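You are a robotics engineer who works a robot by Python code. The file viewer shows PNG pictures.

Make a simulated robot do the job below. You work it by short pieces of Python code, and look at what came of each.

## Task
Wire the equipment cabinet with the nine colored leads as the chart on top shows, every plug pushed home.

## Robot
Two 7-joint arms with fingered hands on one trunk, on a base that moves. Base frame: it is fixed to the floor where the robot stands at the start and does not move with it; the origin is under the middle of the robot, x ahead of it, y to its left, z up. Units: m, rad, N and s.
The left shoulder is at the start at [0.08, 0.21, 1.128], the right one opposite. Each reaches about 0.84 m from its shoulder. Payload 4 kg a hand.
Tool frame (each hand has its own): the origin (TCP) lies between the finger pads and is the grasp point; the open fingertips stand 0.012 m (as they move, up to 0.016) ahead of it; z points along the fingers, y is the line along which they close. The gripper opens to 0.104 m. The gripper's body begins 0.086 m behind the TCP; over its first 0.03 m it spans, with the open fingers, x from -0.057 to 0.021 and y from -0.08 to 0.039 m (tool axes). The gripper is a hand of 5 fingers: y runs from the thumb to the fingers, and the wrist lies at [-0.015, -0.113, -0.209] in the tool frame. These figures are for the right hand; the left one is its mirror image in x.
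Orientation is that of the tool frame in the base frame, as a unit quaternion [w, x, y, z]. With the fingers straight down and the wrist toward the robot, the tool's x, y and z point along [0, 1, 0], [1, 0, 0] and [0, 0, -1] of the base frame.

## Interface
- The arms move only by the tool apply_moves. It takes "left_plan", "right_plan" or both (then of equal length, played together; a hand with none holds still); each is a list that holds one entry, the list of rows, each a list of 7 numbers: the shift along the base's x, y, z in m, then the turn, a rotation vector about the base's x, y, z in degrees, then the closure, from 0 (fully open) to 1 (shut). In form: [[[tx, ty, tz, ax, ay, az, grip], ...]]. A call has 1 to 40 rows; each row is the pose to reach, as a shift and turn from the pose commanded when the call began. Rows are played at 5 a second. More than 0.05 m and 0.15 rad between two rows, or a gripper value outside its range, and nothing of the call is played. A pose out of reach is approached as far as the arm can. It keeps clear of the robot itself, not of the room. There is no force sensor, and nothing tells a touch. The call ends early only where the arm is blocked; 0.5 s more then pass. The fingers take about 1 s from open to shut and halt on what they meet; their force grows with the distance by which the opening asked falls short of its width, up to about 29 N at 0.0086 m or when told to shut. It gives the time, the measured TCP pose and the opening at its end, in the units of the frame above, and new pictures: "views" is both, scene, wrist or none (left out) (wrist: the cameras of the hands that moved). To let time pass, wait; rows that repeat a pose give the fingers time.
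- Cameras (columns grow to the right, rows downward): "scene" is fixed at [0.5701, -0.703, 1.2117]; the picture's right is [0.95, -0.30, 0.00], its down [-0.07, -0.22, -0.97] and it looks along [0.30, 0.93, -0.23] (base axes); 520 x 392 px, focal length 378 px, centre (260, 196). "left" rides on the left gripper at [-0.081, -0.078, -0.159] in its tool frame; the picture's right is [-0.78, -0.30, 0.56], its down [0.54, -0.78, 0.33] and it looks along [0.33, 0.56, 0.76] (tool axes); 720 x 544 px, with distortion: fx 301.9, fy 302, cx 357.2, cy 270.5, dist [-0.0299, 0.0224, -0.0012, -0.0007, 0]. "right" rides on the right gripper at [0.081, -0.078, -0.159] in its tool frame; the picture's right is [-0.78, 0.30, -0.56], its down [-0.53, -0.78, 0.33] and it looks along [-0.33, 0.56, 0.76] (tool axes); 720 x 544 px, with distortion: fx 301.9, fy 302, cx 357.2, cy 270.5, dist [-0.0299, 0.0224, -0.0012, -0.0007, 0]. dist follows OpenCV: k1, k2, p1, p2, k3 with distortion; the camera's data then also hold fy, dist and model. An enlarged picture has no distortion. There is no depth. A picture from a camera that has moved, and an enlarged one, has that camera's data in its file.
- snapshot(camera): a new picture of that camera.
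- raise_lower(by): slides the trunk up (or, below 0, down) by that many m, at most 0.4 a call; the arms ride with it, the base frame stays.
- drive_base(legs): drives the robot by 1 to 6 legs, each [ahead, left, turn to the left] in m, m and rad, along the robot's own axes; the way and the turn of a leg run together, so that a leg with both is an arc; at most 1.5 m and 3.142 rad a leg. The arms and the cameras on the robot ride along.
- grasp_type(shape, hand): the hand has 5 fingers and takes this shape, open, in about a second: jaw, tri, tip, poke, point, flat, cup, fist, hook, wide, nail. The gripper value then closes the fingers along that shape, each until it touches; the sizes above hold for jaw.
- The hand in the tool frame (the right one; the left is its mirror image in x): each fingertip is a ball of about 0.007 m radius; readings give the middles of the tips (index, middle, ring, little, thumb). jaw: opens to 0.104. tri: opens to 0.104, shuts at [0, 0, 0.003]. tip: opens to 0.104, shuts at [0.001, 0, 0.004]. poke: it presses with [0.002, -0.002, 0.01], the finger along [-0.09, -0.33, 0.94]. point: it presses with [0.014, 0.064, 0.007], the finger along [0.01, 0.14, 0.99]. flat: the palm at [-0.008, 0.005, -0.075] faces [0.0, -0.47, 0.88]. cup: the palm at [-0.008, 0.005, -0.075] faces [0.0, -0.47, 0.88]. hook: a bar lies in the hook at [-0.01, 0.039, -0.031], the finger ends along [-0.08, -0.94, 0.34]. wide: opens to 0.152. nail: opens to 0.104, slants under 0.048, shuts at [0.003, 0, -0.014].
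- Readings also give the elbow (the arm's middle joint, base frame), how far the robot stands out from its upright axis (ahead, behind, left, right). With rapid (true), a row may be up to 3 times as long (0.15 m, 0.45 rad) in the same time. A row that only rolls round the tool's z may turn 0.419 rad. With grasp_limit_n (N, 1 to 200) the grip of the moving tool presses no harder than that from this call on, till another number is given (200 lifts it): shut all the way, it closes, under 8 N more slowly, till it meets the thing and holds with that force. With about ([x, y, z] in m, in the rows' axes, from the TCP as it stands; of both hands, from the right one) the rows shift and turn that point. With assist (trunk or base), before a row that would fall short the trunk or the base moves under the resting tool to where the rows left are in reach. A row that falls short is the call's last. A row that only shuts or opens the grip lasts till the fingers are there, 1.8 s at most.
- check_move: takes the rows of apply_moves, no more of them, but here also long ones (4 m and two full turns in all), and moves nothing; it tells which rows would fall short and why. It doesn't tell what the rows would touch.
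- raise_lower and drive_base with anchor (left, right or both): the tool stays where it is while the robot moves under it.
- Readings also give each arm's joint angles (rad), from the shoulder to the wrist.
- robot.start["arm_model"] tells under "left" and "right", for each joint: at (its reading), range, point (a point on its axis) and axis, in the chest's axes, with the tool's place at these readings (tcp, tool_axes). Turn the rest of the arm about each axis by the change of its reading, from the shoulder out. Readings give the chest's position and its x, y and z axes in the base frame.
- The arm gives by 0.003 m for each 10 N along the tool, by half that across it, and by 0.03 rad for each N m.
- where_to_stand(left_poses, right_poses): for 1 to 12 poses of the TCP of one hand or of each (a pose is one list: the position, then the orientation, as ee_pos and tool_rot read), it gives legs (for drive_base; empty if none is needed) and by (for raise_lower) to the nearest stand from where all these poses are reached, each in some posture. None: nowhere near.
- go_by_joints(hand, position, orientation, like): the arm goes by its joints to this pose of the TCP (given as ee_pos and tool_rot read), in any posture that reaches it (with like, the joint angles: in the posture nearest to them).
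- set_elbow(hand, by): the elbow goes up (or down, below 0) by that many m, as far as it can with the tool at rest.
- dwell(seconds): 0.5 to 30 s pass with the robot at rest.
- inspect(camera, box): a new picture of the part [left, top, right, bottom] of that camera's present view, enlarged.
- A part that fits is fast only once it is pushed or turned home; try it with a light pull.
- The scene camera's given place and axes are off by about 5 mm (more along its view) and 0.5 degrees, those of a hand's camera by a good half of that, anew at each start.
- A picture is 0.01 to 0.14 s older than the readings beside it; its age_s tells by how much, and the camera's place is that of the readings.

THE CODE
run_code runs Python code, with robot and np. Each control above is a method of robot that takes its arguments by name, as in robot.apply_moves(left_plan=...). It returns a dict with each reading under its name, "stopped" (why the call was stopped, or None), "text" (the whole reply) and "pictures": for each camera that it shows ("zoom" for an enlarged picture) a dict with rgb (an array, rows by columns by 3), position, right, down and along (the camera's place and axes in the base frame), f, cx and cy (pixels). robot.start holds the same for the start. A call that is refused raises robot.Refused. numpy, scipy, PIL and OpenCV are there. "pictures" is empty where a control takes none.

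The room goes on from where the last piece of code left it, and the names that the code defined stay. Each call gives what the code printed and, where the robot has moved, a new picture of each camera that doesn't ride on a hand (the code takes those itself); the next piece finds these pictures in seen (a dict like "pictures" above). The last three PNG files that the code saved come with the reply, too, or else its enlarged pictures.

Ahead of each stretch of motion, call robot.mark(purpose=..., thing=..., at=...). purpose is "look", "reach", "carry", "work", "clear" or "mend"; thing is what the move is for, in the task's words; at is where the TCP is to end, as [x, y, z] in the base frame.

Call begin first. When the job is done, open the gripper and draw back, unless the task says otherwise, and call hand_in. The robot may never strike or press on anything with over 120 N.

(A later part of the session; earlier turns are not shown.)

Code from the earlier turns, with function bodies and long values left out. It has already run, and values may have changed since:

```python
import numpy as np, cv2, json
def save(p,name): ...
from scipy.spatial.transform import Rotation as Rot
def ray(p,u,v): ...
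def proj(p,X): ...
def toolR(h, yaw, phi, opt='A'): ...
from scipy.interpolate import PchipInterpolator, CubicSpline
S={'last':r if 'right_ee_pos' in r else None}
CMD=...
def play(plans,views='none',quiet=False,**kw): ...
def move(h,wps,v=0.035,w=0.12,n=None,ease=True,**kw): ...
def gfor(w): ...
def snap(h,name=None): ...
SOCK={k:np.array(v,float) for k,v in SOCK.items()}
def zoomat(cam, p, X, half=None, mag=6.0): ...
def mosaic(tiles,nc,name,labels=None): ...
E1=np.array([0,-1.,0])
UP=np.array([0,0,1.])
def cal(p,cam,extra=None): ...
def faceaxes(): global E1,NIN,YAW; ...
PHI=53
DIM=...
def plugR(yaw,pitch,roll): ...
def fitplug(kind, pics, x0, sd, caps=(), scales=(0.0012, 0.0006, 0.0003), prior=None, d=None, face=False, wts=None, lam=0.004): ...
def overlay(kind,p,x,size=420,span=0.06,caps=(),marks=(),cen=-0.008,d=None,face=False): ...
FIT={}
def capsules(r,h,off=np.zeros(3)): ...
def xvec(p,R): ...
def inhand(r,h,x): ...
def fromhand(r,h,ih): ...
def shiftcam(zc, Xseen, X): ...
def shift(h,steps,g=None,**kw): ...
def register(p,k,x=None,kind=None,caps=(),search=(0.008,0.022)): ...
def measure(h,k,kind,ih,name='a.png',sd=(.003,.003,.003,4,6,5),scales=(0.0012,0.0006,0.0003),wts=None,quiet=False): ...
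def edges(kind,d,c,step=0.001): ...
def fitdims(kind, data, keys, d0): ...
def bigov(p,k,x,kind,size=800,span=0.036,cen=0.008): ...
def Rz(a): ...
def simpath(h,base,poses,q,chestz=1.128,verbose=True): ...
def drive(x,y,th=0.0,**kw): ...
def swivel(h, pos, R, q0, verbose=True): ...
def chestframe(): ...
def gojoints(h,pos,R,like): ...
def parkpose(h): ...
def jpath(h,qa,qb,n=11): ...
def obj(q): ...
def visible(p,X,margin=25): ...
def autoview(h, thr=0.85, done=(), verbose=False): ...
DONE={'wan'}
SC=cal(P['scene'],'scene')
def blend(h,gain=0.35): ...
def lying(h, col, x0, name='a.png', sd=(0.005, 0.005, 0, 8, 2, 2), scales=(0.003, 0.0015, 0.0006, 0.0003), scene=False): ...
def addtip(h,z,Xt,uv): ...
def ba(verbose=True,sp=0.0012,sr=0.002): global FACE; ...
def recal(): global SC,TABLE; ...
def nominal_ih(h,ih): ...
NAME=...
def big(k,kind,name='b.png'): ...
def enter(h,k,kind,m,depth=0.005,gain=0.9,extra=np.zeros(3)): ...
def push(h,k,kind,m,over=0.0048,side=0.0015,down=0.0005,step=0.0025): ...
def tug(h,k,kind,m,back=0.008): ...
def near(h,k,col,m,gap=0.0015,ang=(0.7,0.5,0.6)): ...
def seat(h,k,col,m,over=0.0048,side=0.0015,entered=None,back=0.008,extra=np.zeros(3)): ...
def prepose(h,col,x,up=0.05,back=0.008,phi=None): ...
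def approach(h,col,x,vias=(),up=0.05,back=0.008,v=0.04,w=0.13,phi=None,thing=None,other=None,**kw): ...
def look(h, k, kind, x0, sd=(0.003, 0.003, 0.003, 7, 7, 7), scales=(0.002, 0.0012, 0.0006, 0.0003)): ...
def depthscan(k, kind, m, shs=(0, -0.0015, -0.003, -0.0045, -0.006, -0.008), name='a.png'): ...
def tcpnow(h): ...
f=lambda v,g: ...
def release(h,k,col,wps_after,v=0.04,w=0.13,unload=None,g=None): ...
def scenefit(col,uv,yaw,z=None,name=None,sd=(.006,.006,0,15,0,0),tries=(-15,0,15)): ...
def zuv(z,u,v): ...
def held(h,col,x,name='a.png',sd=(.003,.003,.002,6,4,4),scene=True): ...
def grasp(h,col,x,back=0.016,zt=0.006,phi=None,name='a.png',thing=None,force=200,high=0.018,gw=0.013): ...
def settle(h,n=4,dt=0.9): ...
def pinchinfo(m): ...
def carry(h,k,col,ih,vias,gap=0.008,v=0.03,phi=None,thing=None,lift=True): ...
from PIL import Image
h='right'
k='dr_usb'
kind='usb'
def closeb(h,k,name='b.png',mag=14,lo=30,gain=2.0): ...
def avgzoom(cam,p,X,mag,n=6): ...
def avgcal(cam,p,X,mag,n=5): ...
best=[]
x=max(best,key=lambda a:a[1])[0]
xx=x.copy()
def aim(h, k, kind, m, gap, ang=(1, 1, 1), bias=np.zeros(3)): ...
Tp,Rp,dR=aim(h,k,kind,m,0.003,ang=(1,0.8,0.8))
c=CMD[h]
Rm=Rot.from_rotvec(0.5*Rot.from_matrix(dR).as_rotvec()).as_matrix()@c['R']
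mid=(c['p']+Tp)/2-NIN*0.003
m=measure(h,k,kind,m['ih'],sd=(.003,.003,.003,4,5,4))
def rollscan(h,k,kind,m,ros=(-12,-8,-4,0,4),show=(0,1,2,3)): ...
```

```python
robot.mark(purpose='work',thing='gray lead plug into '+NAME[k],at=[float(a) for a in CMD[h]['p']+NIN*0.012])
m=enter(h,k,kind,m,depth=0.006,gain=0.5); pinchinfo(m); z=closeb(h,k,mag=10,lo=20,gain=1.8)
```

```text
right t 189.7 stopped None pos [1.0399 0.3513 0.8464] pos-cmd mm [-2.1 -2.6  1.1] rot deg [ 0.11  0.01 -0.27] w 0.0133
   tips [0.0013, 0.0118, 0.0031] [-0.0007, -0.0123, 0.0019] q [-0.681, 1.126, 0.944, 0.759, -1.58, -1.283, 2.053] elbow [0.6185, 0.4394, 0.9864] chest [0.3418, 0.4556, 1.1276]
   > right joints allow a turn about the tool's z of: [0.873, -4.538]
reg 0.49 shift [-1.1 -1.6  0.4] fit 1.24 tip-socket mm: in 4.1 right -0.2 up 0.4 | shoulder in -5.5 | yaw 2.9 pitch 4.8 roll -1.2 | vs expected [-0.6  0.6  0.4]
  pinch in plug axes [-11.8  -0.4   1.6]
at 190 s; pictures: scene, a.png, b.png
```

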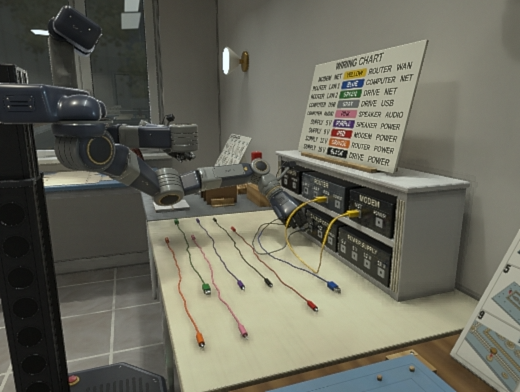

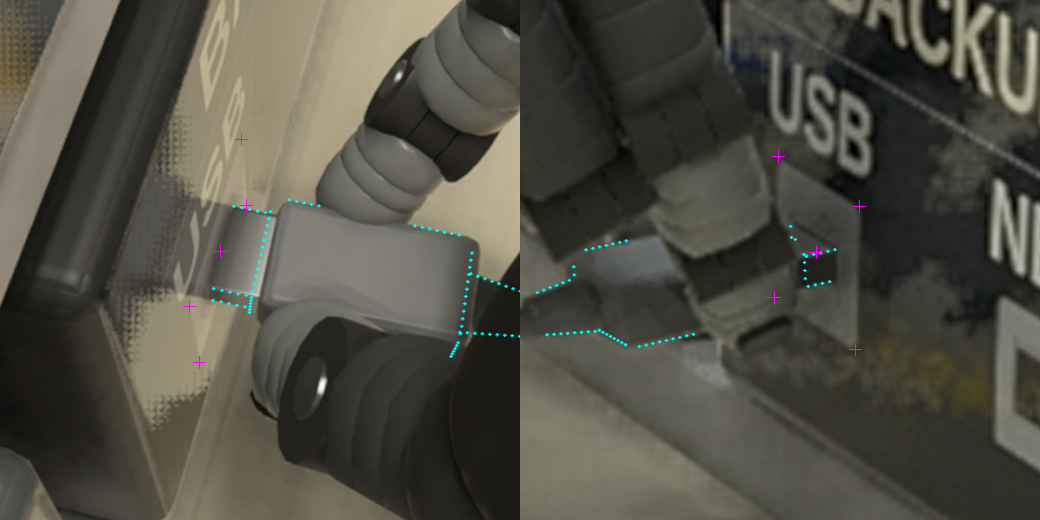

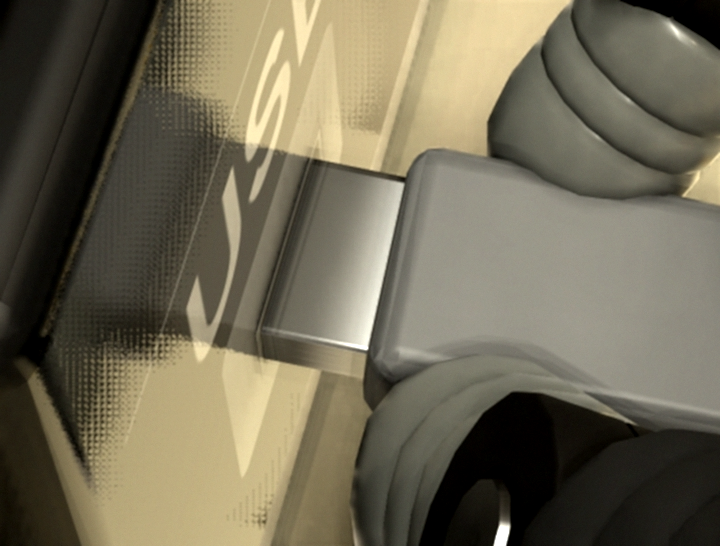

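```python
r=shift(h,[-E1*0.0008+UP*0.001,-E1*0.0013+UP*0.0015+NIN*0.002,-E1*0.0016+UP*0.0017+NIN*0.0045]); settle(h)
ih=m['ih']; m=measure(h,k,kind,ih,sd=(.003,.003,.003,5,5,4)); S['h']=h; m=depthscan(k,kind,m); z=closeb(h,k,mag=10,lo=20,gain=1.8)
```

```text
right t 190.7 stopped None pos [1.0411 0.3527 0.8479] pos-cmd mm [-5.3 -3.   0.9] rot deg [ 0.18  0.23 -0.49] w 0.012
   tips [0.0013, 0.0118, 0.0031] [-0.0001, -0.0123, 0.0021] q [-0.668, 1.138, 0.939, 0.733, -1.585, -1.292, 2.063] elbow [0.6185, 0.4388, 0.99] chest [0.3413, 0.4552, 1.1276]
   > right joints allow a turn about the tool's z of: [0.873, -4.363]
reg 0.41 shift [-1.5 -0.9  0.1] fit 1.12 tip-socket mm: in 6.8 right 0.9 up -2.3 | shoulder in -2.8 | yaw 1.6 pitch -1.4 roll 7.5 | vs expected [ 1.2 -1.8 -2.9]
depth scan [('-5.3', '1.41'), ('-5.9', '1.38'), ('-4.3', '1.24'), ('-4.3', '1.22'), ('-2.4', '1.13'), ('-1.2', '1.08')]
  shoulder in -5.3 right 0.4 up -0.2 yaw 2.6 pitch 1.8 roll 0.0 pinch in plug axes [-10.    0.7   2.1]
at 191 s; pictures: scene, a.png, b.png
```

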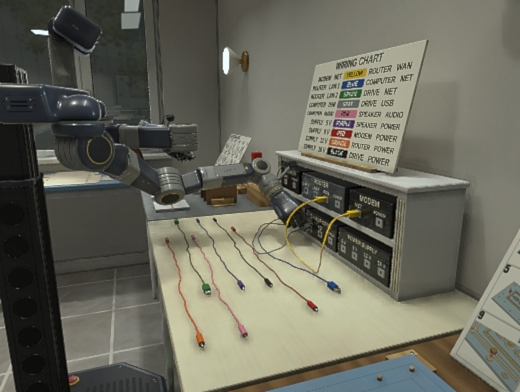

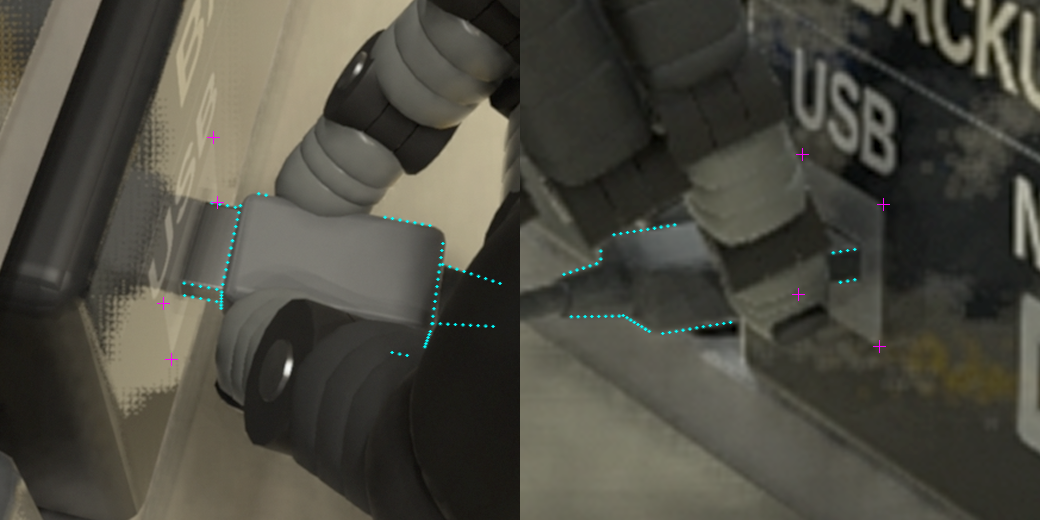

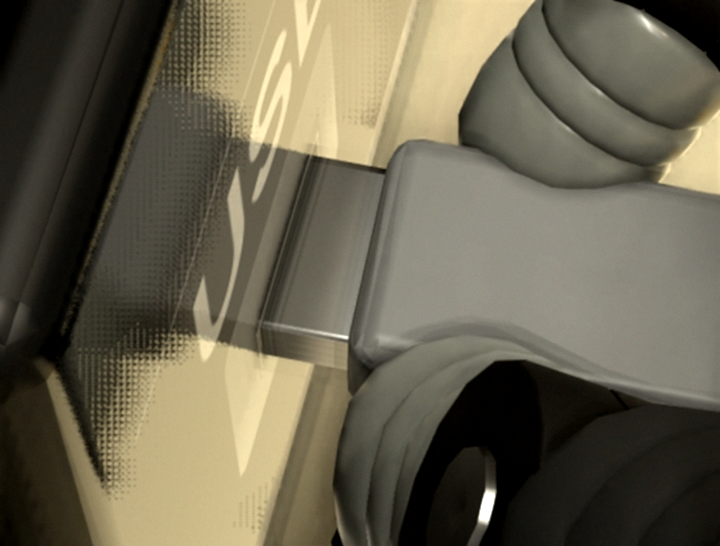

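```python
def depth(h,k,kind,shs=(0,-0.0015,-0.003,-0.0045,-0.006,-0.008),show=True):
    # plug in the socket: register the pictures, then scan the depth
    settle(h); r=S['last']; x0=fromhand(r,h,S['m']['ih']); C=SOCK[k]-0.006*NIN
    p=snap(h); zh=cal(zoomat(h,cal(p,h),C,mag=4.0),h); zs=cal(zoomat('scene',SC,C,mag=6),'scene'); zh0=zh
    X,sr=register(zh,k,x0,kind,capsules(r,h))
    if sr>0.35: zh,off=shiftcam(zh,X,SOCK[k])
    else: off=S.get('off',np.zeros(3)); zh=dict(zh); zh['position']=zh['position']+off; print('REGISTRATION FAILED')
    S['off']=off; S['h']=h; print('reg %.2f shift'%sr,(off*1e3).round(1))
    S['m']=dict(zh=zh,zs=zs,caps=capsules(r,h,off),p=p,reg=sr,X=X,zh0=zh0); m=depthscan(k,kind,S['m'],shs)
    if show: closeb(h,k,mag=10,lo=20,gain=1.8)
    return m
r=shift(h,[-E1*0.0013+UP*0.0005,-E1*0.002+UP*0.0007+NIN*0.002,-E1*0.0023+UP*0.0008+NIN*0.004,-E1*0.0023+UP*0.0008+NIN*0.0055])
m=depth(h,k,kind)
```

```text
right t 191.7 stopped None pos [1.0471 0.356  0.8484] pos-cmd mm [-4.7 -2.2  0.6] rot deg [ 0.07  0.23 -0.53] w 0.0122
   tips [0.0019, 0.0131, 0.0032] [-0.0001, -0.0108, 0.0016] q [-0.644, 1.157, 0.927, 0.681, -1.592, -1.297, 2.087] elbow [0.6312, 0.4351, 0.9947] chest [0.3417, 0.4549, 1.1268]
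   > right joints allow a turn about the tool's z of: [0.698, -4.189]
REGISTRATION FAILED
reg 0.27 shift [-1.5 -0.9  0.1]
depth scan [('-1.9', '1.25'), ('-1.9', '1.24'), ('-1.9', '1.22'), ('-2.0', '1.19'), ('0.4', '1.19'), ('-4.3', '1.01')]
  shoulder in -1.9 right -0.3 up -0.0 yaw 0.1 pitch -1.1 roll 3.5 pinch in plug axes [-8.1 -0.3  1.9]
at 192 s; pictures: scene, a.png, b.png
```

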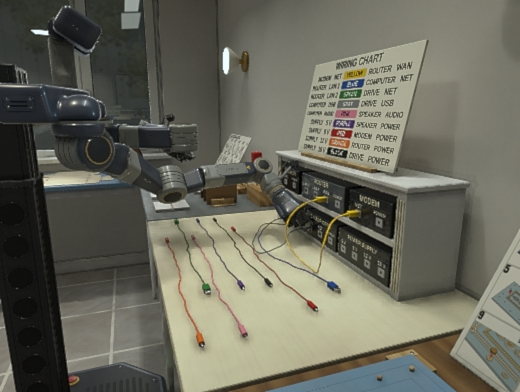

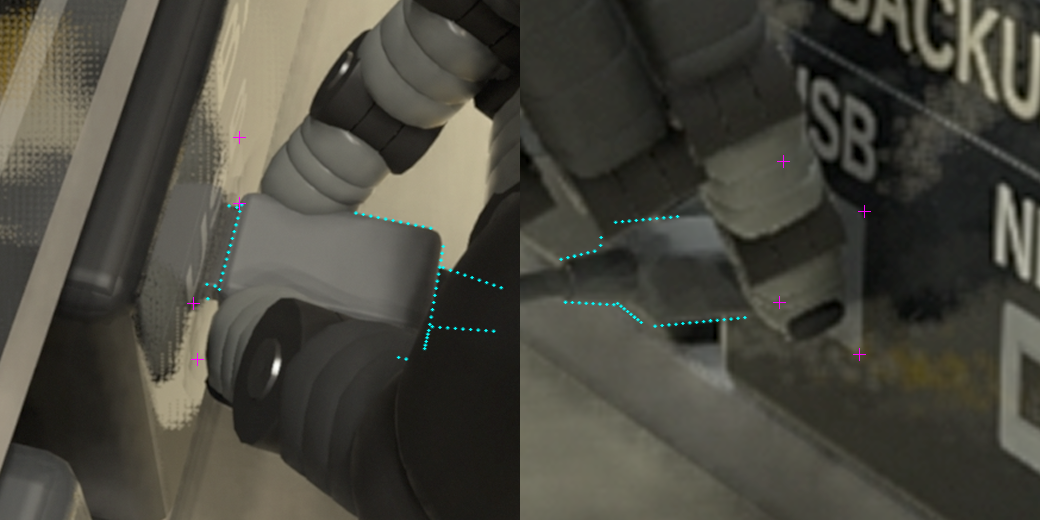

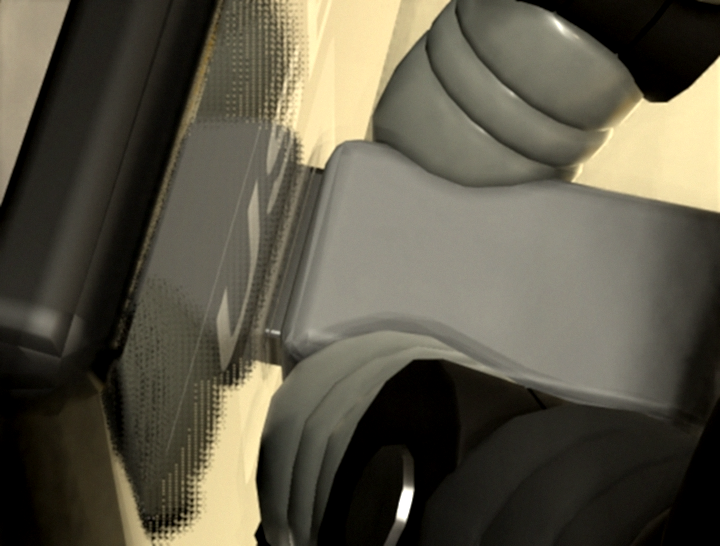

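```python
u=-NIN*0.005+E1*0.0028-UP*0.0008; b=u-NIN*0.009-UP*0.0017; go=gfor(0.022)
rows=[list(u)+[0,0,0,1.],list(u)+[0,0,0,go],list(b)+[0,0,0,go],list(b)+[0,0,0,1.]]
for f,l,up_ in[(0.003,0.0012,0.0006),(0.006,0.0026,0.0013),(0.0085,0.0036,0.0018)]: rows.append(list(b+NIN*f-E1*l+UP*up_)+[0,0,0,1.])
r=play({h:[[float(a) for a in r_] for r_ in rows]})
S['m']['ih']=(S['m']['ih'][0]+CMD[h]['R'].T@(NIN*0.008+UP*0.0015),S['m']['ih'][1])
m=depth(h,k,kind)
```

```text
right t 194.8 stopped None pos [1.0413 0.3547 0.8472] pos-cmd mm [-5.  -4.1  0.1] rot deg [-0.11  0.35 -0.7 ] w 0.0092
   tips [-0.0008, 0.0144, 0.0045] [-0.0035, -0.01, 0.0014] q [-0.665, 1.138, 0.923, 0.716, -1.581, -1.302, 2.079] elbow [0.6195, 0.4366, 0.9905] chest [0.3414, 0.4547, 1.1268]
   > right joints allow a turn about the tool's z of: [0.873, -4.363]
REGISTRATION FAILED
reg 0.28 shift [-1.5 -0.9  0.1]
depth scan [('0.4', '1.42'), ('0.1', '1.38'), ('-0.0', '1.36'), ('0.0', '1.34'), ('-0.1', '1.27'), ('-7.0', '0.93')]
  shoulder in 0.4 right -0.2 up 0.2 yaw 0.6 pitch -0.6 roll 1.0 pinch in plug axes [-18.4  -0.1  -1.9]
at 195 s; pictures: scene, a.png, b.png
```

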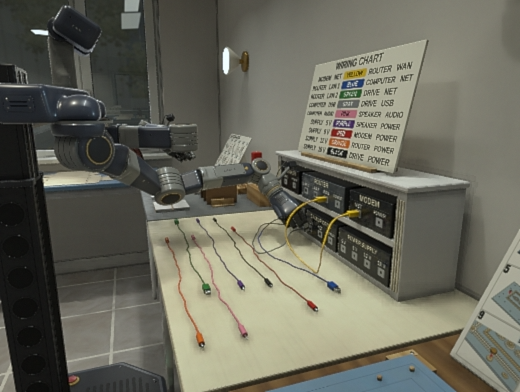

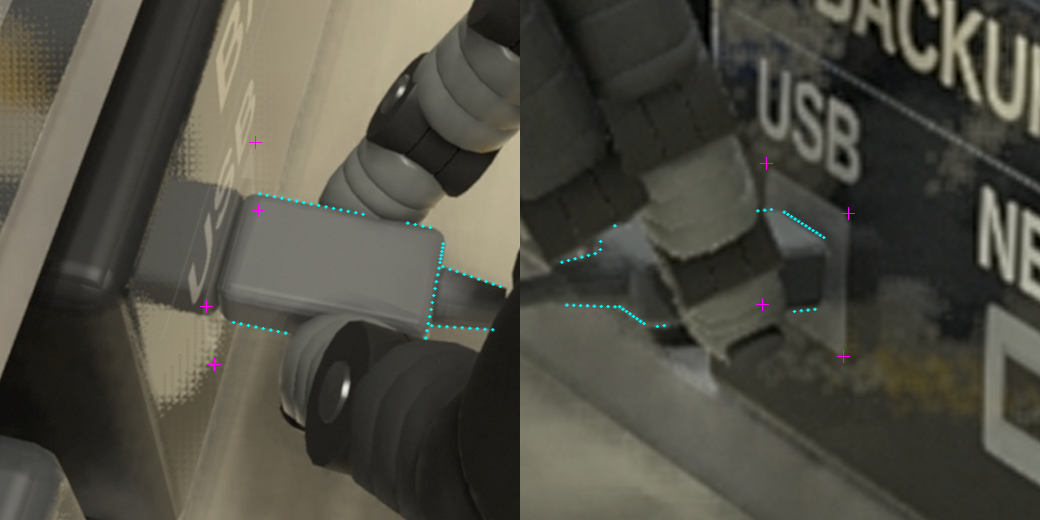

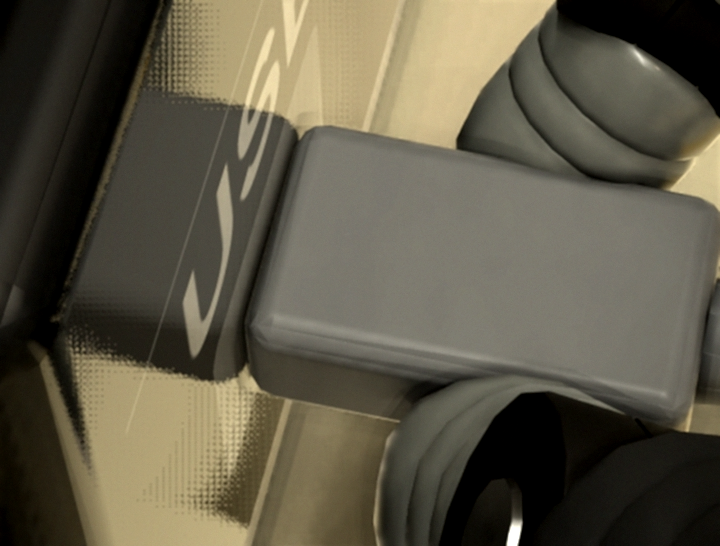

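```python
lat=E1*0.0036-UP*0.0012
r=shift(h,[lat*0.5-NIN*0.003,lat-NIN*0.006,lat*1.2-NIN*0.0082])
m=depth(h,k,kind,shs=(0,-0.0015,-0.003))
z=zoomat('scene',SC,(SOCK['pc_usb']+SOCK['dr_usb'])/2,mag=6); save(z,'c.png')
pc=cal(m['p'],h); z=zoomat(h,pc,SOCK['pc_usb']-NIN*0.01,mag=8); save(z,'c.png')
```

```text
right t 195.7 stopped None pos [1.0374 0.3543 0.8468] pos-cmd mm [-0.9  0.2  1.1] rot deg [-0.21 -0.02 -0.01] w 0.0092
   tips [0.0008, 0.0128, 0.0039] [0.0002, -0.0111, 0.0014] q [-0.689, 1.114, 0.929, 0.777, -1.566, -1.288, 2.047] elbow [0.6132, 0.438, 0.9833] chest [0.3439, 0.4567, 1.1278]
   > right joints allow a turn about the tool's z of: [1.047, -4.887]
reg 0.45 shift [-0.5 -0.7  0.2]
depth scan [('0.1', '1.40'), ('-0.4', '1.35'), ('-0.4', '1.33')]
  shoulder in 0.1 right -0.2 up 0.3 yaw 0.4 pitch -1.0 roll 0.8 pinch in plug axes [-18.1   0.4  -0.9]
at 196 s; pictures: scene, a.png, b.png, c.png
```

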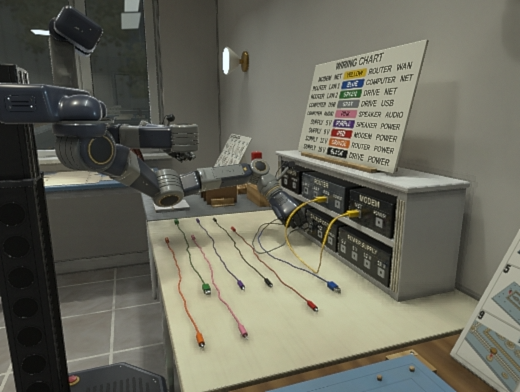

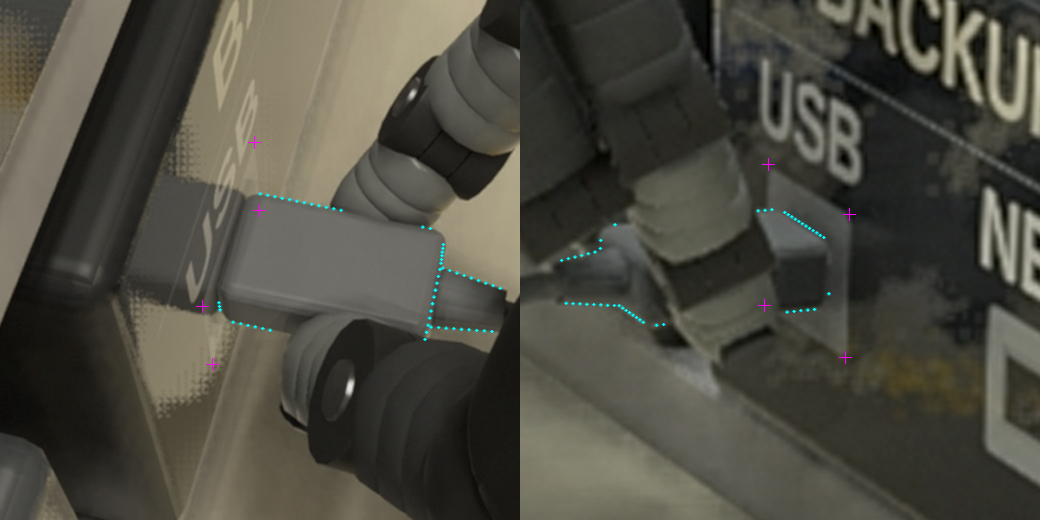

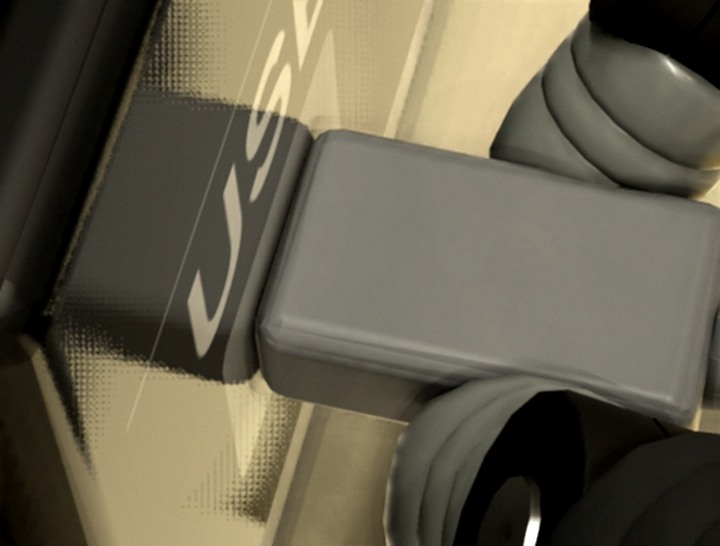

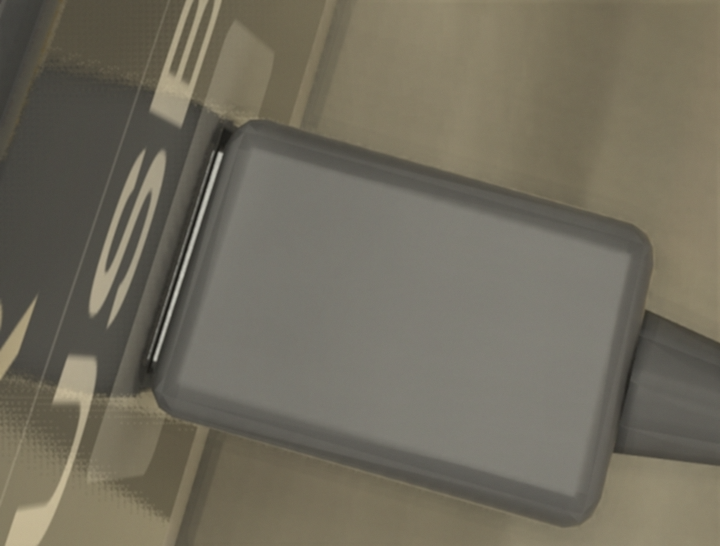

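```python
k2='pc_usb'
zh=cal(zoomat(h,pc,SOCK[k2]-NIN*0.01,mag=4),h); zh['position']=zh['position']+S['off']; zs=cal(zoomat('scene',SC,SOCK[k2]-NIN*0.01,mag=6),'scene')
x,sc=fitplug('usb',[zh,zs],np.r_[SOCK[k2]-NIN*0.0004,YAW,6,0],(.001,.001,.001,4,5,3),m['caps'],face=True,scales=(0.0006,0.0003))
print(x,sc,(x[:3]-SOCK[k2])@NIN); mosaic([overlay('usb',z,x,size=500,span=0.07,face=True) for z in(zh,zs)],2,'a.png'); xp=x
```

```text
[1.0542 0.431  0.8442 1.9712 1.4519 0.8695] 1.113508970069149 0.0006939960209098402
at 196 s; pictures: a.png
```

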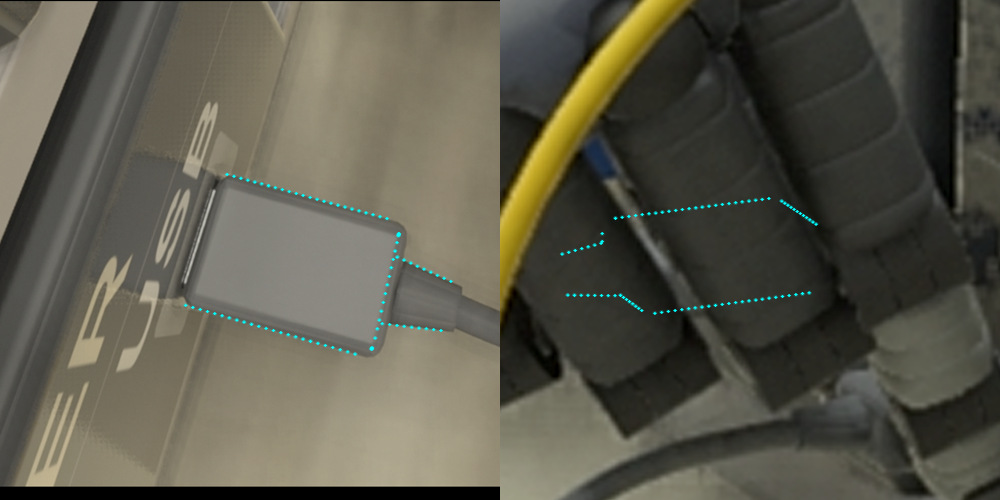

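```python
DONE.add('dr_usb')
d=SOCK[k2]-SOCK[k]+NIN*0.001-UP*0.001; go=gfor(0.027)
robot.mark(purpose='mend',thing='gray lead plug in '+NAME[k2],at=[float(a) for a in CMD[h]['p']+d])
rows=[list(NIN*0.0015)+[0,0,0,go]]
for a,z_ in[(0,0.009),(0.1,0.019),(0.38,0.023),(0.7,0.023),(0.95,0.018),(1,0.007),(1,0)]: rows.append(list(d*a+UP*z_)+[0,0,0,go])
rows.append(list(d)+[0,0,0,1.])
for f,l,up_ in[(0.0015,0.0006,0.002),(0.004,0.002,0.003),(0.0065,0.0033,0.0034)]: rows.append(list(d+NIN*f-E1*l+UP*up_)+[0,0,0,1.])
r=play({h:[[float(a) for a in r_] for r_ in rows]}); k=k2
m=depth(h,k,kind,shs=(0,-0.0015,-0.003))
```

```text
right t 199.3 stopped None pos [1.0375 0.4308 0.8482] pos-cmd mm [-4.7 -3.8  0.1] rot deg [-0.21  0.35 -0.37] w 0.0085
   tips [0.0002, 0.0126, 0.004] [-0.0019, -0.0111, 0.0018] q [-0.654, 1.246, 0.867, 0.4, -1.634, -1.403, 2.32] elbow [0.636, 0.4451, 1.0193] chest [0.3427, 0.4549, 1.1276]
   > right joints allow a turn about the tool's z of: [0.175, -4.189]
reg 0.37 shift [-0.6 -0.7  0.2]
depth scan [('-0.5', '1.45'), ('-0.3', '1.44'), ('-0.5', '1.42')]
  shoulder in -0.5 right -0.1 up 0.3 yaw -0.2 pitch -2.7 roll -1.3 pinch in plug axes [-15.7  -0.   -1. ]
at 199 s; pictures: scene, a.png, b.png
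```

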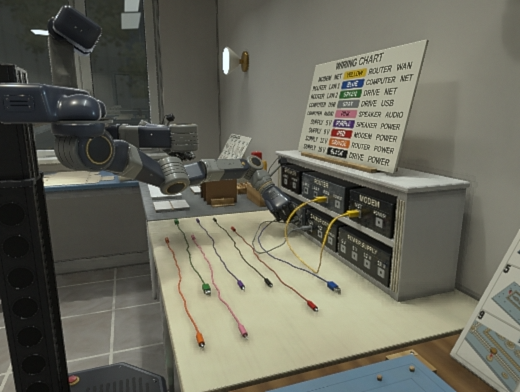

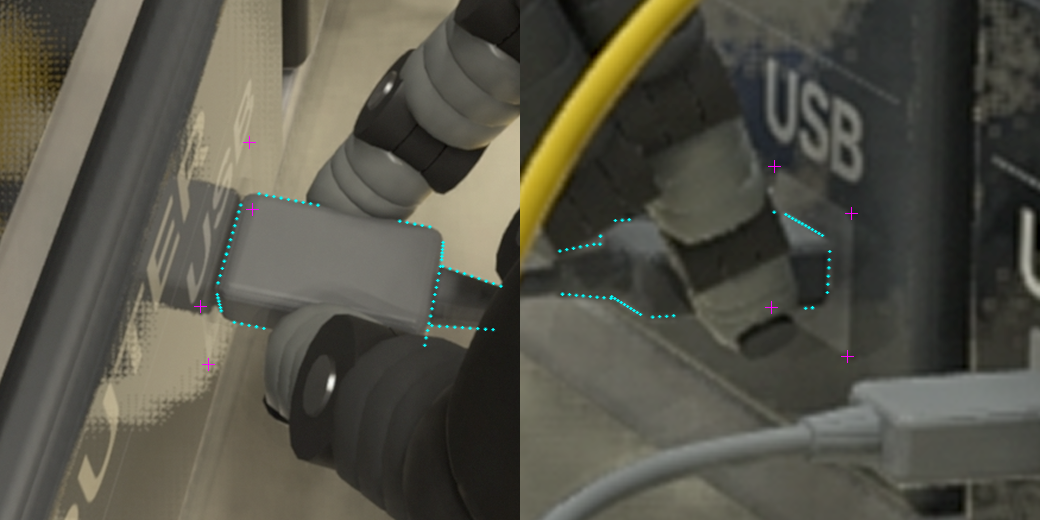

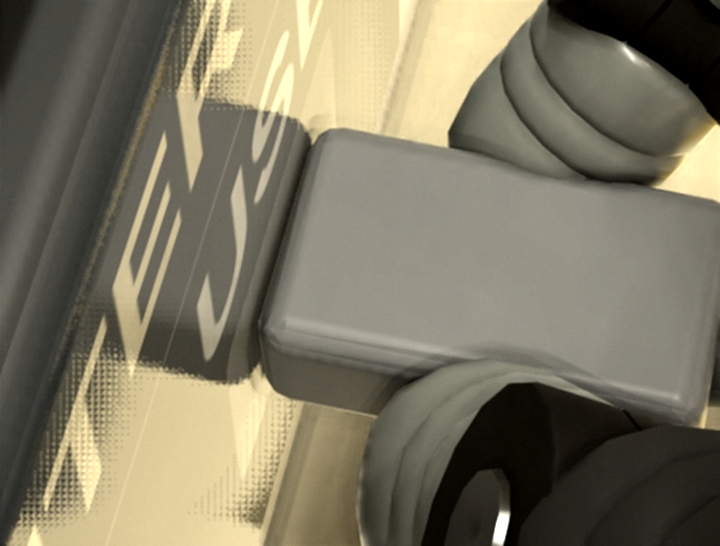

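```python
lat=E1*0.0036-UP*0.0018
r=shift(h,[lat*0.5-NIN*0.003,lat-NIN*0.0055,lat*1.2-NIN*0.0078])
m=depth(h,k,kind,shs=(0,-0.0015,-0.003))
xb=FIT['blueR']; xb=scenefit('blue',proj(SC,xb[:3]-0.012*plugR(xb[3],0,0)[:,0])[0],xb[3],tries=(-8,0,8)); Image.fromarray(S['ov']).save('c.png')
print(parkpose('right'))
```

```text
right t 200.3 stopped None pos [1.0361 0.4304 0.8459] pos-cmd mm [1.5 0.5 0. ] rot deg [-0.02 -0.13  0.16] w 0.0084
   tips [0.0009, 0.0128, 0.0043] [0.0004, -0.0119, 0.0021] q [-0.691, 1.213, 0.873, 0.49, -1.62, -1.388, 2.276] elbow [0.6245, 0.4463, 1.0101] chest [0.3451, 0.4563, 1.1279]
   > right joints allow a turn about the tool's z of: [0.349, -4.363]
reg 0.37 shift [-1.1 -0.5 -0. ]
depth scan [('-0.2', '1.50'), ('-0.4', '1.42'), ('-0.4', '1.40')]
  shoulder in -0.2 right -0.1 up 0.3 yaw -0.0 pitch -0.1 roll -1.2 pinch in plug axes [-16.7  -0.2  -0.1]
blue [  0.9701   0.0157   0.8059 -86.1456   0.       0.    ] 1.14
(array([0.8127, 0.0604, 1.01  ]), array([[ 0.591 ,  0.3932,  0.7044],
       [ 0.2527, -0.9195,  0.3012],
       [ 0.766 , -0.    , -0.6428]]))
at 200 s; pictures: scene, a.png, b.png, c.png
```

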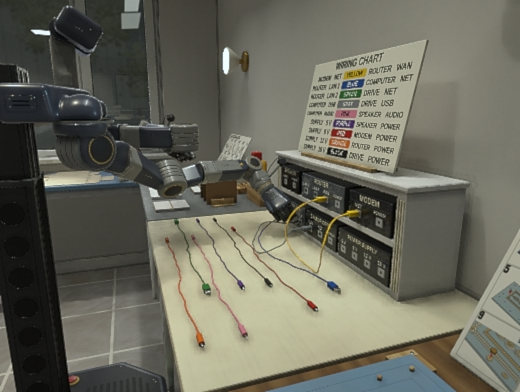

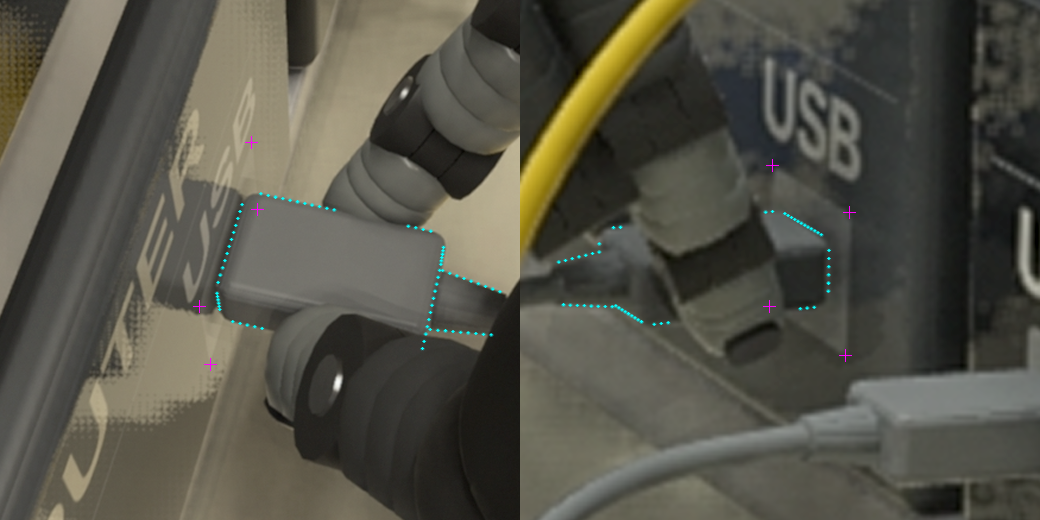

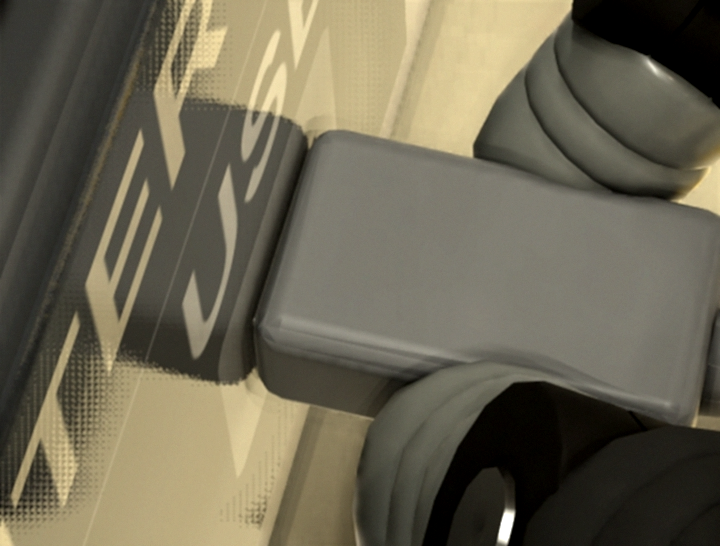

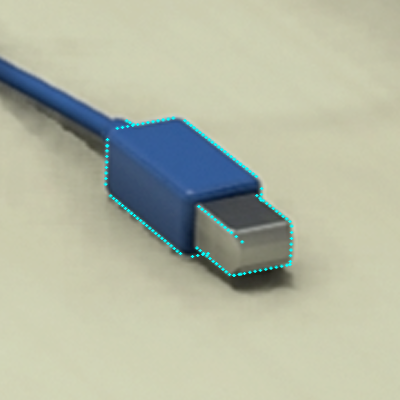

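```python
pk,Rk=parkpose('right')
r=release(h,k,'gray',[(np.array([0.88,0.36,0.99]),toolR(h,12,48)),(pk,Rk)],unload=NIN*0.0015)
pr=snap('right','b.png')
zs=cal(zoomat('scene',SC,np.array([0.94,0.2,0.87]),mag=3),'scene'); Image.fromarray(cv2.resize(zs['rgb'],(1040,784),interpolation=cv2.INTER_CUBIC)).save('a.png')
```

```text
right t 206.0 stopped None pos [0.8117 0.059  1.0102] pos-cmd mm [-1.  -1.4  0.2] rot deg [ 0.14  0.14 -0.02] w 0.0279
   tips [0.0, 0.0211, 0.0042] [-0.0002, -0.0227, 0.0043] q [-0.017, 0.723, 0.906, 2.21, -0.038, -1.752, 0.473] elbow [0.6157, 0.2773, 0.8943] chest [0.3428, 0.4544, 1.129]
   > right joints allow a turn about the tool's z of: [2.443, -4.189]
at 206 s; pictures: scene, b.png, a.png
```

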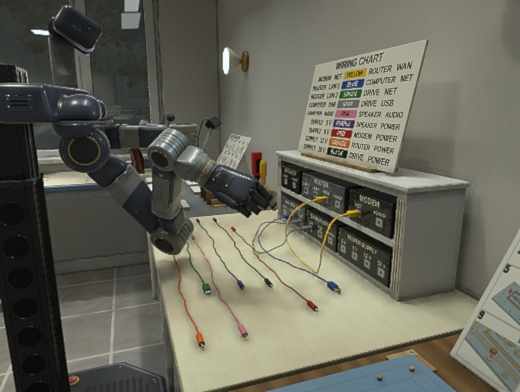

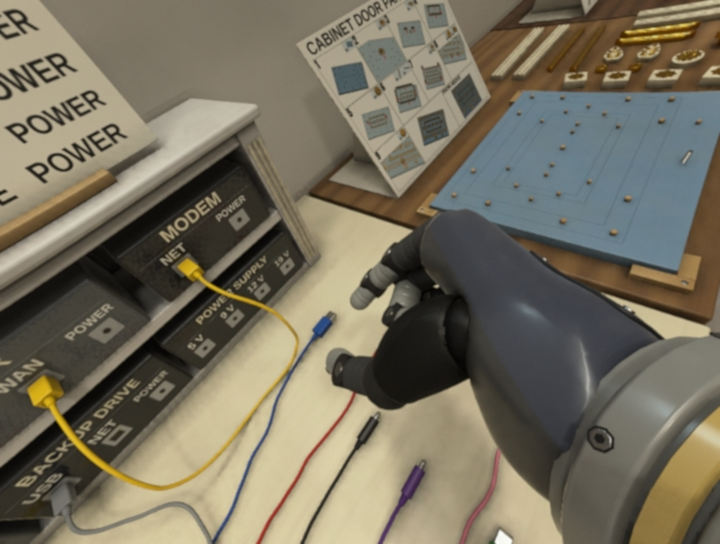

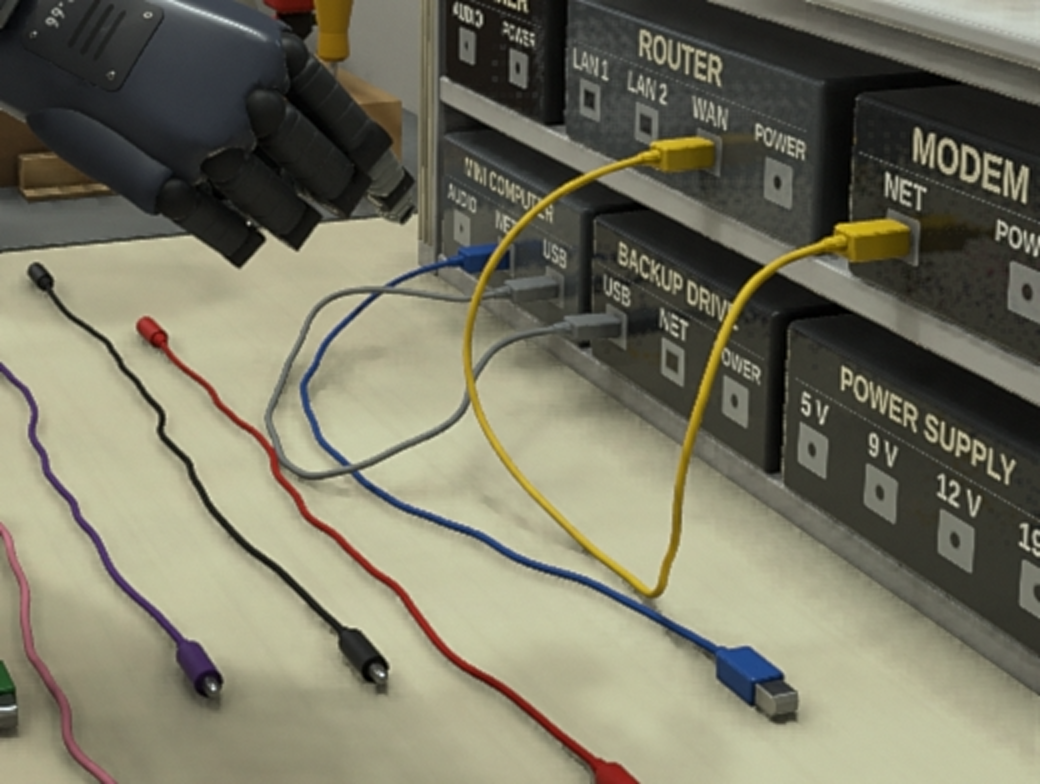

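```python
prc=cal(pr,'right')
A=np.array([(655,155),(600,172),(545,203),(500,252),(473,310),(468,370),(485,430),(530,490),(590,550),(635,585),(655,594),(672,555),(680,490),(697,415),(722,335),(760,280),(800,255),(838,242)])/2
B=np.array([(52,405),(65,440),(95,468),(130,484),(165,487),(200,472),(235,437),(268,392),(292,360),(297,342),(288,323),(270,309),(240,299),(215,289),(198,277)],float)
tb=np.r_[0,np.cumsum(np.linalg.norm(np.diff(B,axis=0),axis=1))]; tt=np.linspace(0,tb[-1],600); Bd=np.stack([PchipInterpolator(tb,B[:,i])(tt) for i in(0,1)],1)
def rays(p,uv): return np.array([np.ravel(ray(p,*a)[1] if isinstance(ray(p,*a),tuple) else ray(p,*a)) for a in uv])
ra=rays(zs,A); rb=rays(prc,Bd); o=prc['position']-zs['position']
for i,a in enumerate(ra):
    n=np.cross(a,rb); dist=(n@o)/np.linalg.norm(n,axis=1); js=[j for j in range(1,599) if abs(dist[j])<=abs(dist[j-1]) and abs(dist[j])<abs(dist[j+1]) and abs(dist[j])<0.006]
    out=[]
    for j in js:
        s=np.linalg.lstsq(np.stack([a,-rb[j]],1),o,rcond=None)[0]; out.append((j,(zs['position']+a*s[0]).round(3).tolist()))
    print(i,out)
```

```text
0 [(586, [0.953, 0.097, 1.003])]
1 [(26, [1.004, 0.263, 0.953]), (554, [0.927, 0.092, 0.999])]
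2 [(70, [0.977, 0.266, 0.939]), (510, [0.899, 0.081, 0.991])]
3 [(118, [0.954, 0.265, 0.917]), (468, [0.879, 0.077, 0.974])]
4 [(165, [0.938, 0.259, 0.892]), (426, [0.874, 0.092, 0.947])]
5 [(201, [0.934, 0.253, 0.864]), (332, [0.897, 0.157, 0.899])]
6 [(241, [0.937, 0.236, 0.839]), (271, [0.927, 0.212, 0.849])]
7 [(221, [0.975, 0.272, 0.791]), (299, [0.945, 0.199, 0.822])]
8 [(195, [1.032, 0.324, 0.731]), (343, [0.961, 0.166, 0.804])]
9 [(182, [1.074, 0.355, 0.692]), (379, [0.968, 0.133, 0.801])]
10 [(175, [1.093, 0.368, 0.678]), (408, [0.963, 0.103, 0.81])]
11 [(153, [1.107, 0.379, 0.696]), (440, [0.956, 0.075, 0.84])]
12 [(126, [1.109, 0.375, 0.736]), (461, [0.954, 0.066, 0.872])]
13 [(94, [1.112, 0.363, 0.784]), (488, [0.961, 0.067, 0.903])]
14 [(55, [1.115, 0.345, 0.836]), (526, [0.977, 0.079, 0.931])]
15 [(17, [1.126, 0.324, 0.871]), (563, [0.999, 0.092, 0.948])]
16 [(587, [1.02, 0.096, 0.956])]
17 []
at 206 s; pictures: none, as the robot has not moved
```

```python
def simwps(h,base,wp,q,verbose=True):
    W=9;E=0;ez=9
    for i in range(len(wp)-1):
        seg=[(wp[i][0]*(1-t)+wp[i+1][0]*t,Rot.from_rotvec(t*Rot.from_matrix(wp[i+1][1]@wp[i][1].T).as_rotvec()).as_matrix()@wp[i][1]) for t in(0.25,0.5,0.75)]
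        q,w_,e_=simpath(h,base,seg,q,verbose=False); q,w2,e2=simpath(h,base,[wp[i+1]],q,verbose=verbose); W=min(W,w_,w2); E=max(E,e_,e2)
    return q,W,E
def sockp(h,k,gap=0.016): return (SOCK[k]-NIN*gap+UP*0.005,toolR(h,YAW,PHI))
q0=np.array(S['last']['left_joint angles']); L=lambda x,y,z,yw,ph=PHI:(np.array([x,y,z]),toolR('left',yw,ph))
for base in [(0.335,0.10,-20),(0.36,0.07,-20),(0.37,0.05,-12)]:
    pk=np.array([base[0],base[1],0])+Rz(base[2])@np.array([0.45,0.42,1.01]); print(base)
    wp=[(pk,toolR('left',base[2]-20,40)),L(0.86,0.1,1.0,-70,48),L(0.90,-0.04,0.90,-86),L(0.969,0.032,0.81,-86),L(0.86,0.06,0.88,-70),L(0.84,0.25,0.98,-25),sockp('left','lan1'),L(0.86,0.25,1.03,-40),L(0.883,-0.036,0.81,-88),L(0.92,0.0,0.85,-40),sockp('left','9v'),L(0.9,0.05,0.93,-40),L(0.83,0.095,0.81,-88),sockp('left','19v')]
    print(simwps('left',base,wp,q0)[1:])
```

```text
(0.335, 0.1, -20)
[0.86 0.1  1.  ] err 0.0000 margin 0.34 [-1.04  1.47  1.44  2.22 -0.7  -1.38 -0.24] elbow [ 0.514 -0.028  1.097] rel [ 0.21 -0.06]
[ 0.9  -0.04  0.9 ] err 0.0000 margin 0.79 [-1.08  1.06  1.4   1.76 -0.43 -1.21  0.03] elbow [0.496 0.009 0.978] rel [ 0.18 -0.03]
[0.969 0.032 0.81 ] err 0.0000 margin 0.86 [-0.68  0.69  1.16  1.5  -0.   -1.15  0.05] elbow [0.559 0.102 0.892] rel [0.21 0.08]
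[0.86 0.06 0.88] err 0.0000 margin 0.48 [-0.94  0.28  0.91  2.08 -0.2  -1.36  0.82] elbow [0.484 0.196 0.837] rel [0.11 0.14]
[0.84 0.25 0.98] err 0.0000 margin 0.22 [-1.07  1.1   1.3   2.35 -1.11 -1.25  0.58] elbow [0.5   0.005 0.987] rel [ 0.19 -0.03]
[1.039 0.391 0.965] err 0.0000 margin 0.94 [-0.29  1.2   1.15  1.44 -1.38 -1.07  1.21] elbow [0.691 0.09  1.013] rel [0.34 0.11]
[0.86 0.25 1.03] err 0.0000 margin 0.27 [-0.84  1.51  1.23  2.3  -1.07 -1.31 -0.02] elbow [ 0.572 -0.016  1.104] rel [ 0.26 -0.03]
[ 0.883 -0.036  0.81 ] err 0.0000 margin 0.70 [-1.17  0.7   1.43  1.7  -0.13 -1.08  0.13] elbow [0.47  0.077 0.898] rel [0.14 0.02]
[0.92 0.   0.85] err 0.0000 margin 0.73 [-1.13  0.67  1.    1.59 -1.05 -1.18  1.47] elbow [0.479 0.092 0.886] rel [0.14 0.04]
[1.052 0.101 0.849] err 0.0000 margin 0.65 [-0.56  1.07  0.91  0.81 -1.61 -1.35  2.2 ] elbow [0.626 0.057 0.974] rel [0.29 0.06]
[0.9  0.05 0.93] err 0.0000 margin 0.66 [-1.21  0.87  1.13  1.87 -1.11 -1.23  1.11] elbow [0.464 0.046 0.928] rel [ 0.14 -0.01]
[0.83  0.095 0.81 ] err 0.0000 margin 0.54 [-0.8  -0.08  0.93  2.03  0.4  -1.16  0.5 ] elbow [0.45  0.297 0.831] rel [0.04 0.22]
[ 1.056 -0.009  0.849] err 0.0635 margin 0.00 [-0.35  1.41  0.6   0.03 -1.48 -1.51  2.74] elbow [0.696 0.071 1.064] rel [0.35 0.1 ]
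(np.float64(0.0), np.float64(0.06353663505011116))
(0.36, 0.07, -20)
[0.86 0.1  1.  ] err 0.0000 margin 0.23 [-0.99  1.56  1.47  2.34 -0.71 -1.46 -0.41] elbow [ 0.553 -0.058  1.123] rel [ 0.22 -0.05]
[ 0.9  -0.04  0.9 ] err 0.0000 margin 0.66 [-1.14  1.11  1.52  1.9  -0.41 -1.25 -0.12] elbow [ 0.506 -0.03   0.994] rel [ 0.17 -0.04]
[0.969 0.032 0.81 ] err 0.0000 margin 0.78 [-0.73  0.61  1.22  1.63  0.07 -1.22  0.02] elbow [0.567 0.084 0.879] rel [0.19 0.08]
[0.86 0.06 0.88] err 0.0000 margin 0.36 [-0.87  0.11  0.84  2.2  -0.09 -1.4   0.89] elbow [0.497 0.217 0.829] rel [0.08 0.18]
[0.84 0.25 0.98] err 0.0000 margin 0.11 [-1.01  1.12  1.33  2.46 -1.02 -1.3   0.4 ] elbow [ 0.542 -0.026  0.993] rel [ 0.2  -0.03]
[1.039 0.391 0.965] err 0.0000 margin 0.96 [-0.28  1.21  1.2   1.55 -1.31 -1.04  1.06] elbow [0.719 0.062 1.015] rel [0.34 0.11]
[0.86 0.25 1.03] err 0.0000 margin 0.18 [-0.75  1.59  1.23  2.38 -1.06 -1.38 -0.21] elbow [ 0.624 -0.037  1.128] rel [ 0.28 -0.01]
[ 0.883 -0.036  0.81 ] err 0.0000 margin 0.60 [-1.27  0.79  1.66  1.83 -0.1  -1.12 -0.07] elbow [0.475 0.026 0.919] rel [ 0.12 -0.  ]
[0.92 0.   0.85] err 0.0000 margin 0.50 [-1.37  0.8   1.38  1.75 -1.14 -1.01  1.3 ] elbow [0.454 0.032 0.917] rel [ 0.1 -0. ]
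[1.052 0.101 0.849] err 0.0000 margin 0.70 [-0.66  1.    1.02  1.05 -1.61 -1.3   2.08] elbow [0.621 0.021 0.959] rel [0.26 0.04]
[0.9  0.05 0.93] err 0.0000 margin 0.55 [-1.28  0.8   1.18  2.01 -1.05 -1.28  1.05] elbow [0.475 0.031 0.913] rel [0.12 0.  ]
[0.83  0.095 0.81 ] err 0.0000 margin 0.45 [-0.79 -0.28  0.93  2.11  0.52 -1.09  0.56] elbow [0.45  0.32  0.844] rel [-0.    0.27]
[ 1.056 -0.009  0.849] err 0.0000 margin 0.50 [-0.57  1.16  0.8   0.54 -1.59 -1.49  2.42] elbow [0.657 0.016 0.996] rel [0.3  0.05]
(np.float64(0.10802771311669135), np.float64(5.593986064510024e-16))
(0.37, 0.05, -12)
[0.86 0.1  1.  ] err 0.0000 margin 0.28 [-1.09  1.55  1.47  2.29 -0.7  -1.46 -0.39] elbow [ 0.551 -0.057  1.119] rel [ 0.2  -0.07]
[ 0.9  -0.04  0.9 ] err 0.0000 margin 0.64 [-1.22  1.1   1.49  1.85 -0.41 -1.26 -0.11] elbow [ 0.507 -0.029  0.991] rel [ 0.15 -0.05]
[0.969 0.032 0.81 ] err 0.0000 margin 0.79 [-0.8   0.63  1.17  1.57  0.07 -1.21  0.01] elbow [0.566 0.083 0.882] rel [0.18 0.07]
[0.86 0.06 0.88] err 0.0000 margin 0.41 [-0.89  0.16  0.76  2.16 -0.08 -1.39  0.84] elbow [0.492 0.203 0.83 ] rel [0.09 0.17]
[0.84 0.25 0.98] err 0.0000 margin 0.16 [-1.09  1.07  1.29  2.41 -0.99 -1.33  0.43] elbow [ 0.542 -0.018  0.98 ] rel [ 0.18 -0.03]
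[1.039 0.391 0.965] err 0.0000 margin 0.96 [-0.38  1.21  1.17  1.48 -1.32 -1.05  1.11] elbow [0.71  0.068 1.015] rel [0.33 0.09]
[0.86 0.25 1.03] err 0.0000 margin 0.23 [-0.86  1.57  1.24  2.33 -1.03 -1.38 -0.18] elbow [ 0.617 -0.035  1.123] rel [ 0.26 -0.03]
[ 0.883 -0.036  0.81 ] err 0.0000 margin 0.53 [-1.33  0.81  1.63  1.78 -0.11 -1.12 -0.1 ] elbow [0.476 0.018 0.923] rel [ 0.11 -0.01]
[0.92 0.   0.85] err 0.0000 margin 0.48 [-1.39  0.68  1.19  1.71 -1.04 -1.12  1.35] elbow [0.466 0.054 0.891] rel [0.09 0.02]
[1.052 0.101 0.849] err 0.0000 margin 0.70 [-0.74  1.02  0.97  0.97 -1.59 -1.31  2.1 ] elbow [0.622 0.026 0.961] rel [0.25 0.03]
[0.9  0.05 0.93] err 0.0000 margin 0.57 [-1.29  0.73  1.06  1.97 -0.98 -1.34  1.08] elbow [0.485 0.044 0.898] rel [0.11 0.02]
[0.83  0.095 0.81 ] err 0.0000 margin 0.50 [-0.76 -0.15  0.85  2.07  0.51 -1.17  0.43] elbow [0.444 0.278 0.834] rel [0.03 0.24]
[ 1.056 -0.009  0.849] err 0.0000 margin 0.39 [-0.64  1.19  0.72  0.43 -1.54 -1.49  2.46] elbow [0.661 0.024 1.004] rel [0.29 0.04]
(np.float64(0.15770250503308958), np.float64(1.0004394759482245e-15))
at 206 s; pictures: none, as the robot has not moved
```

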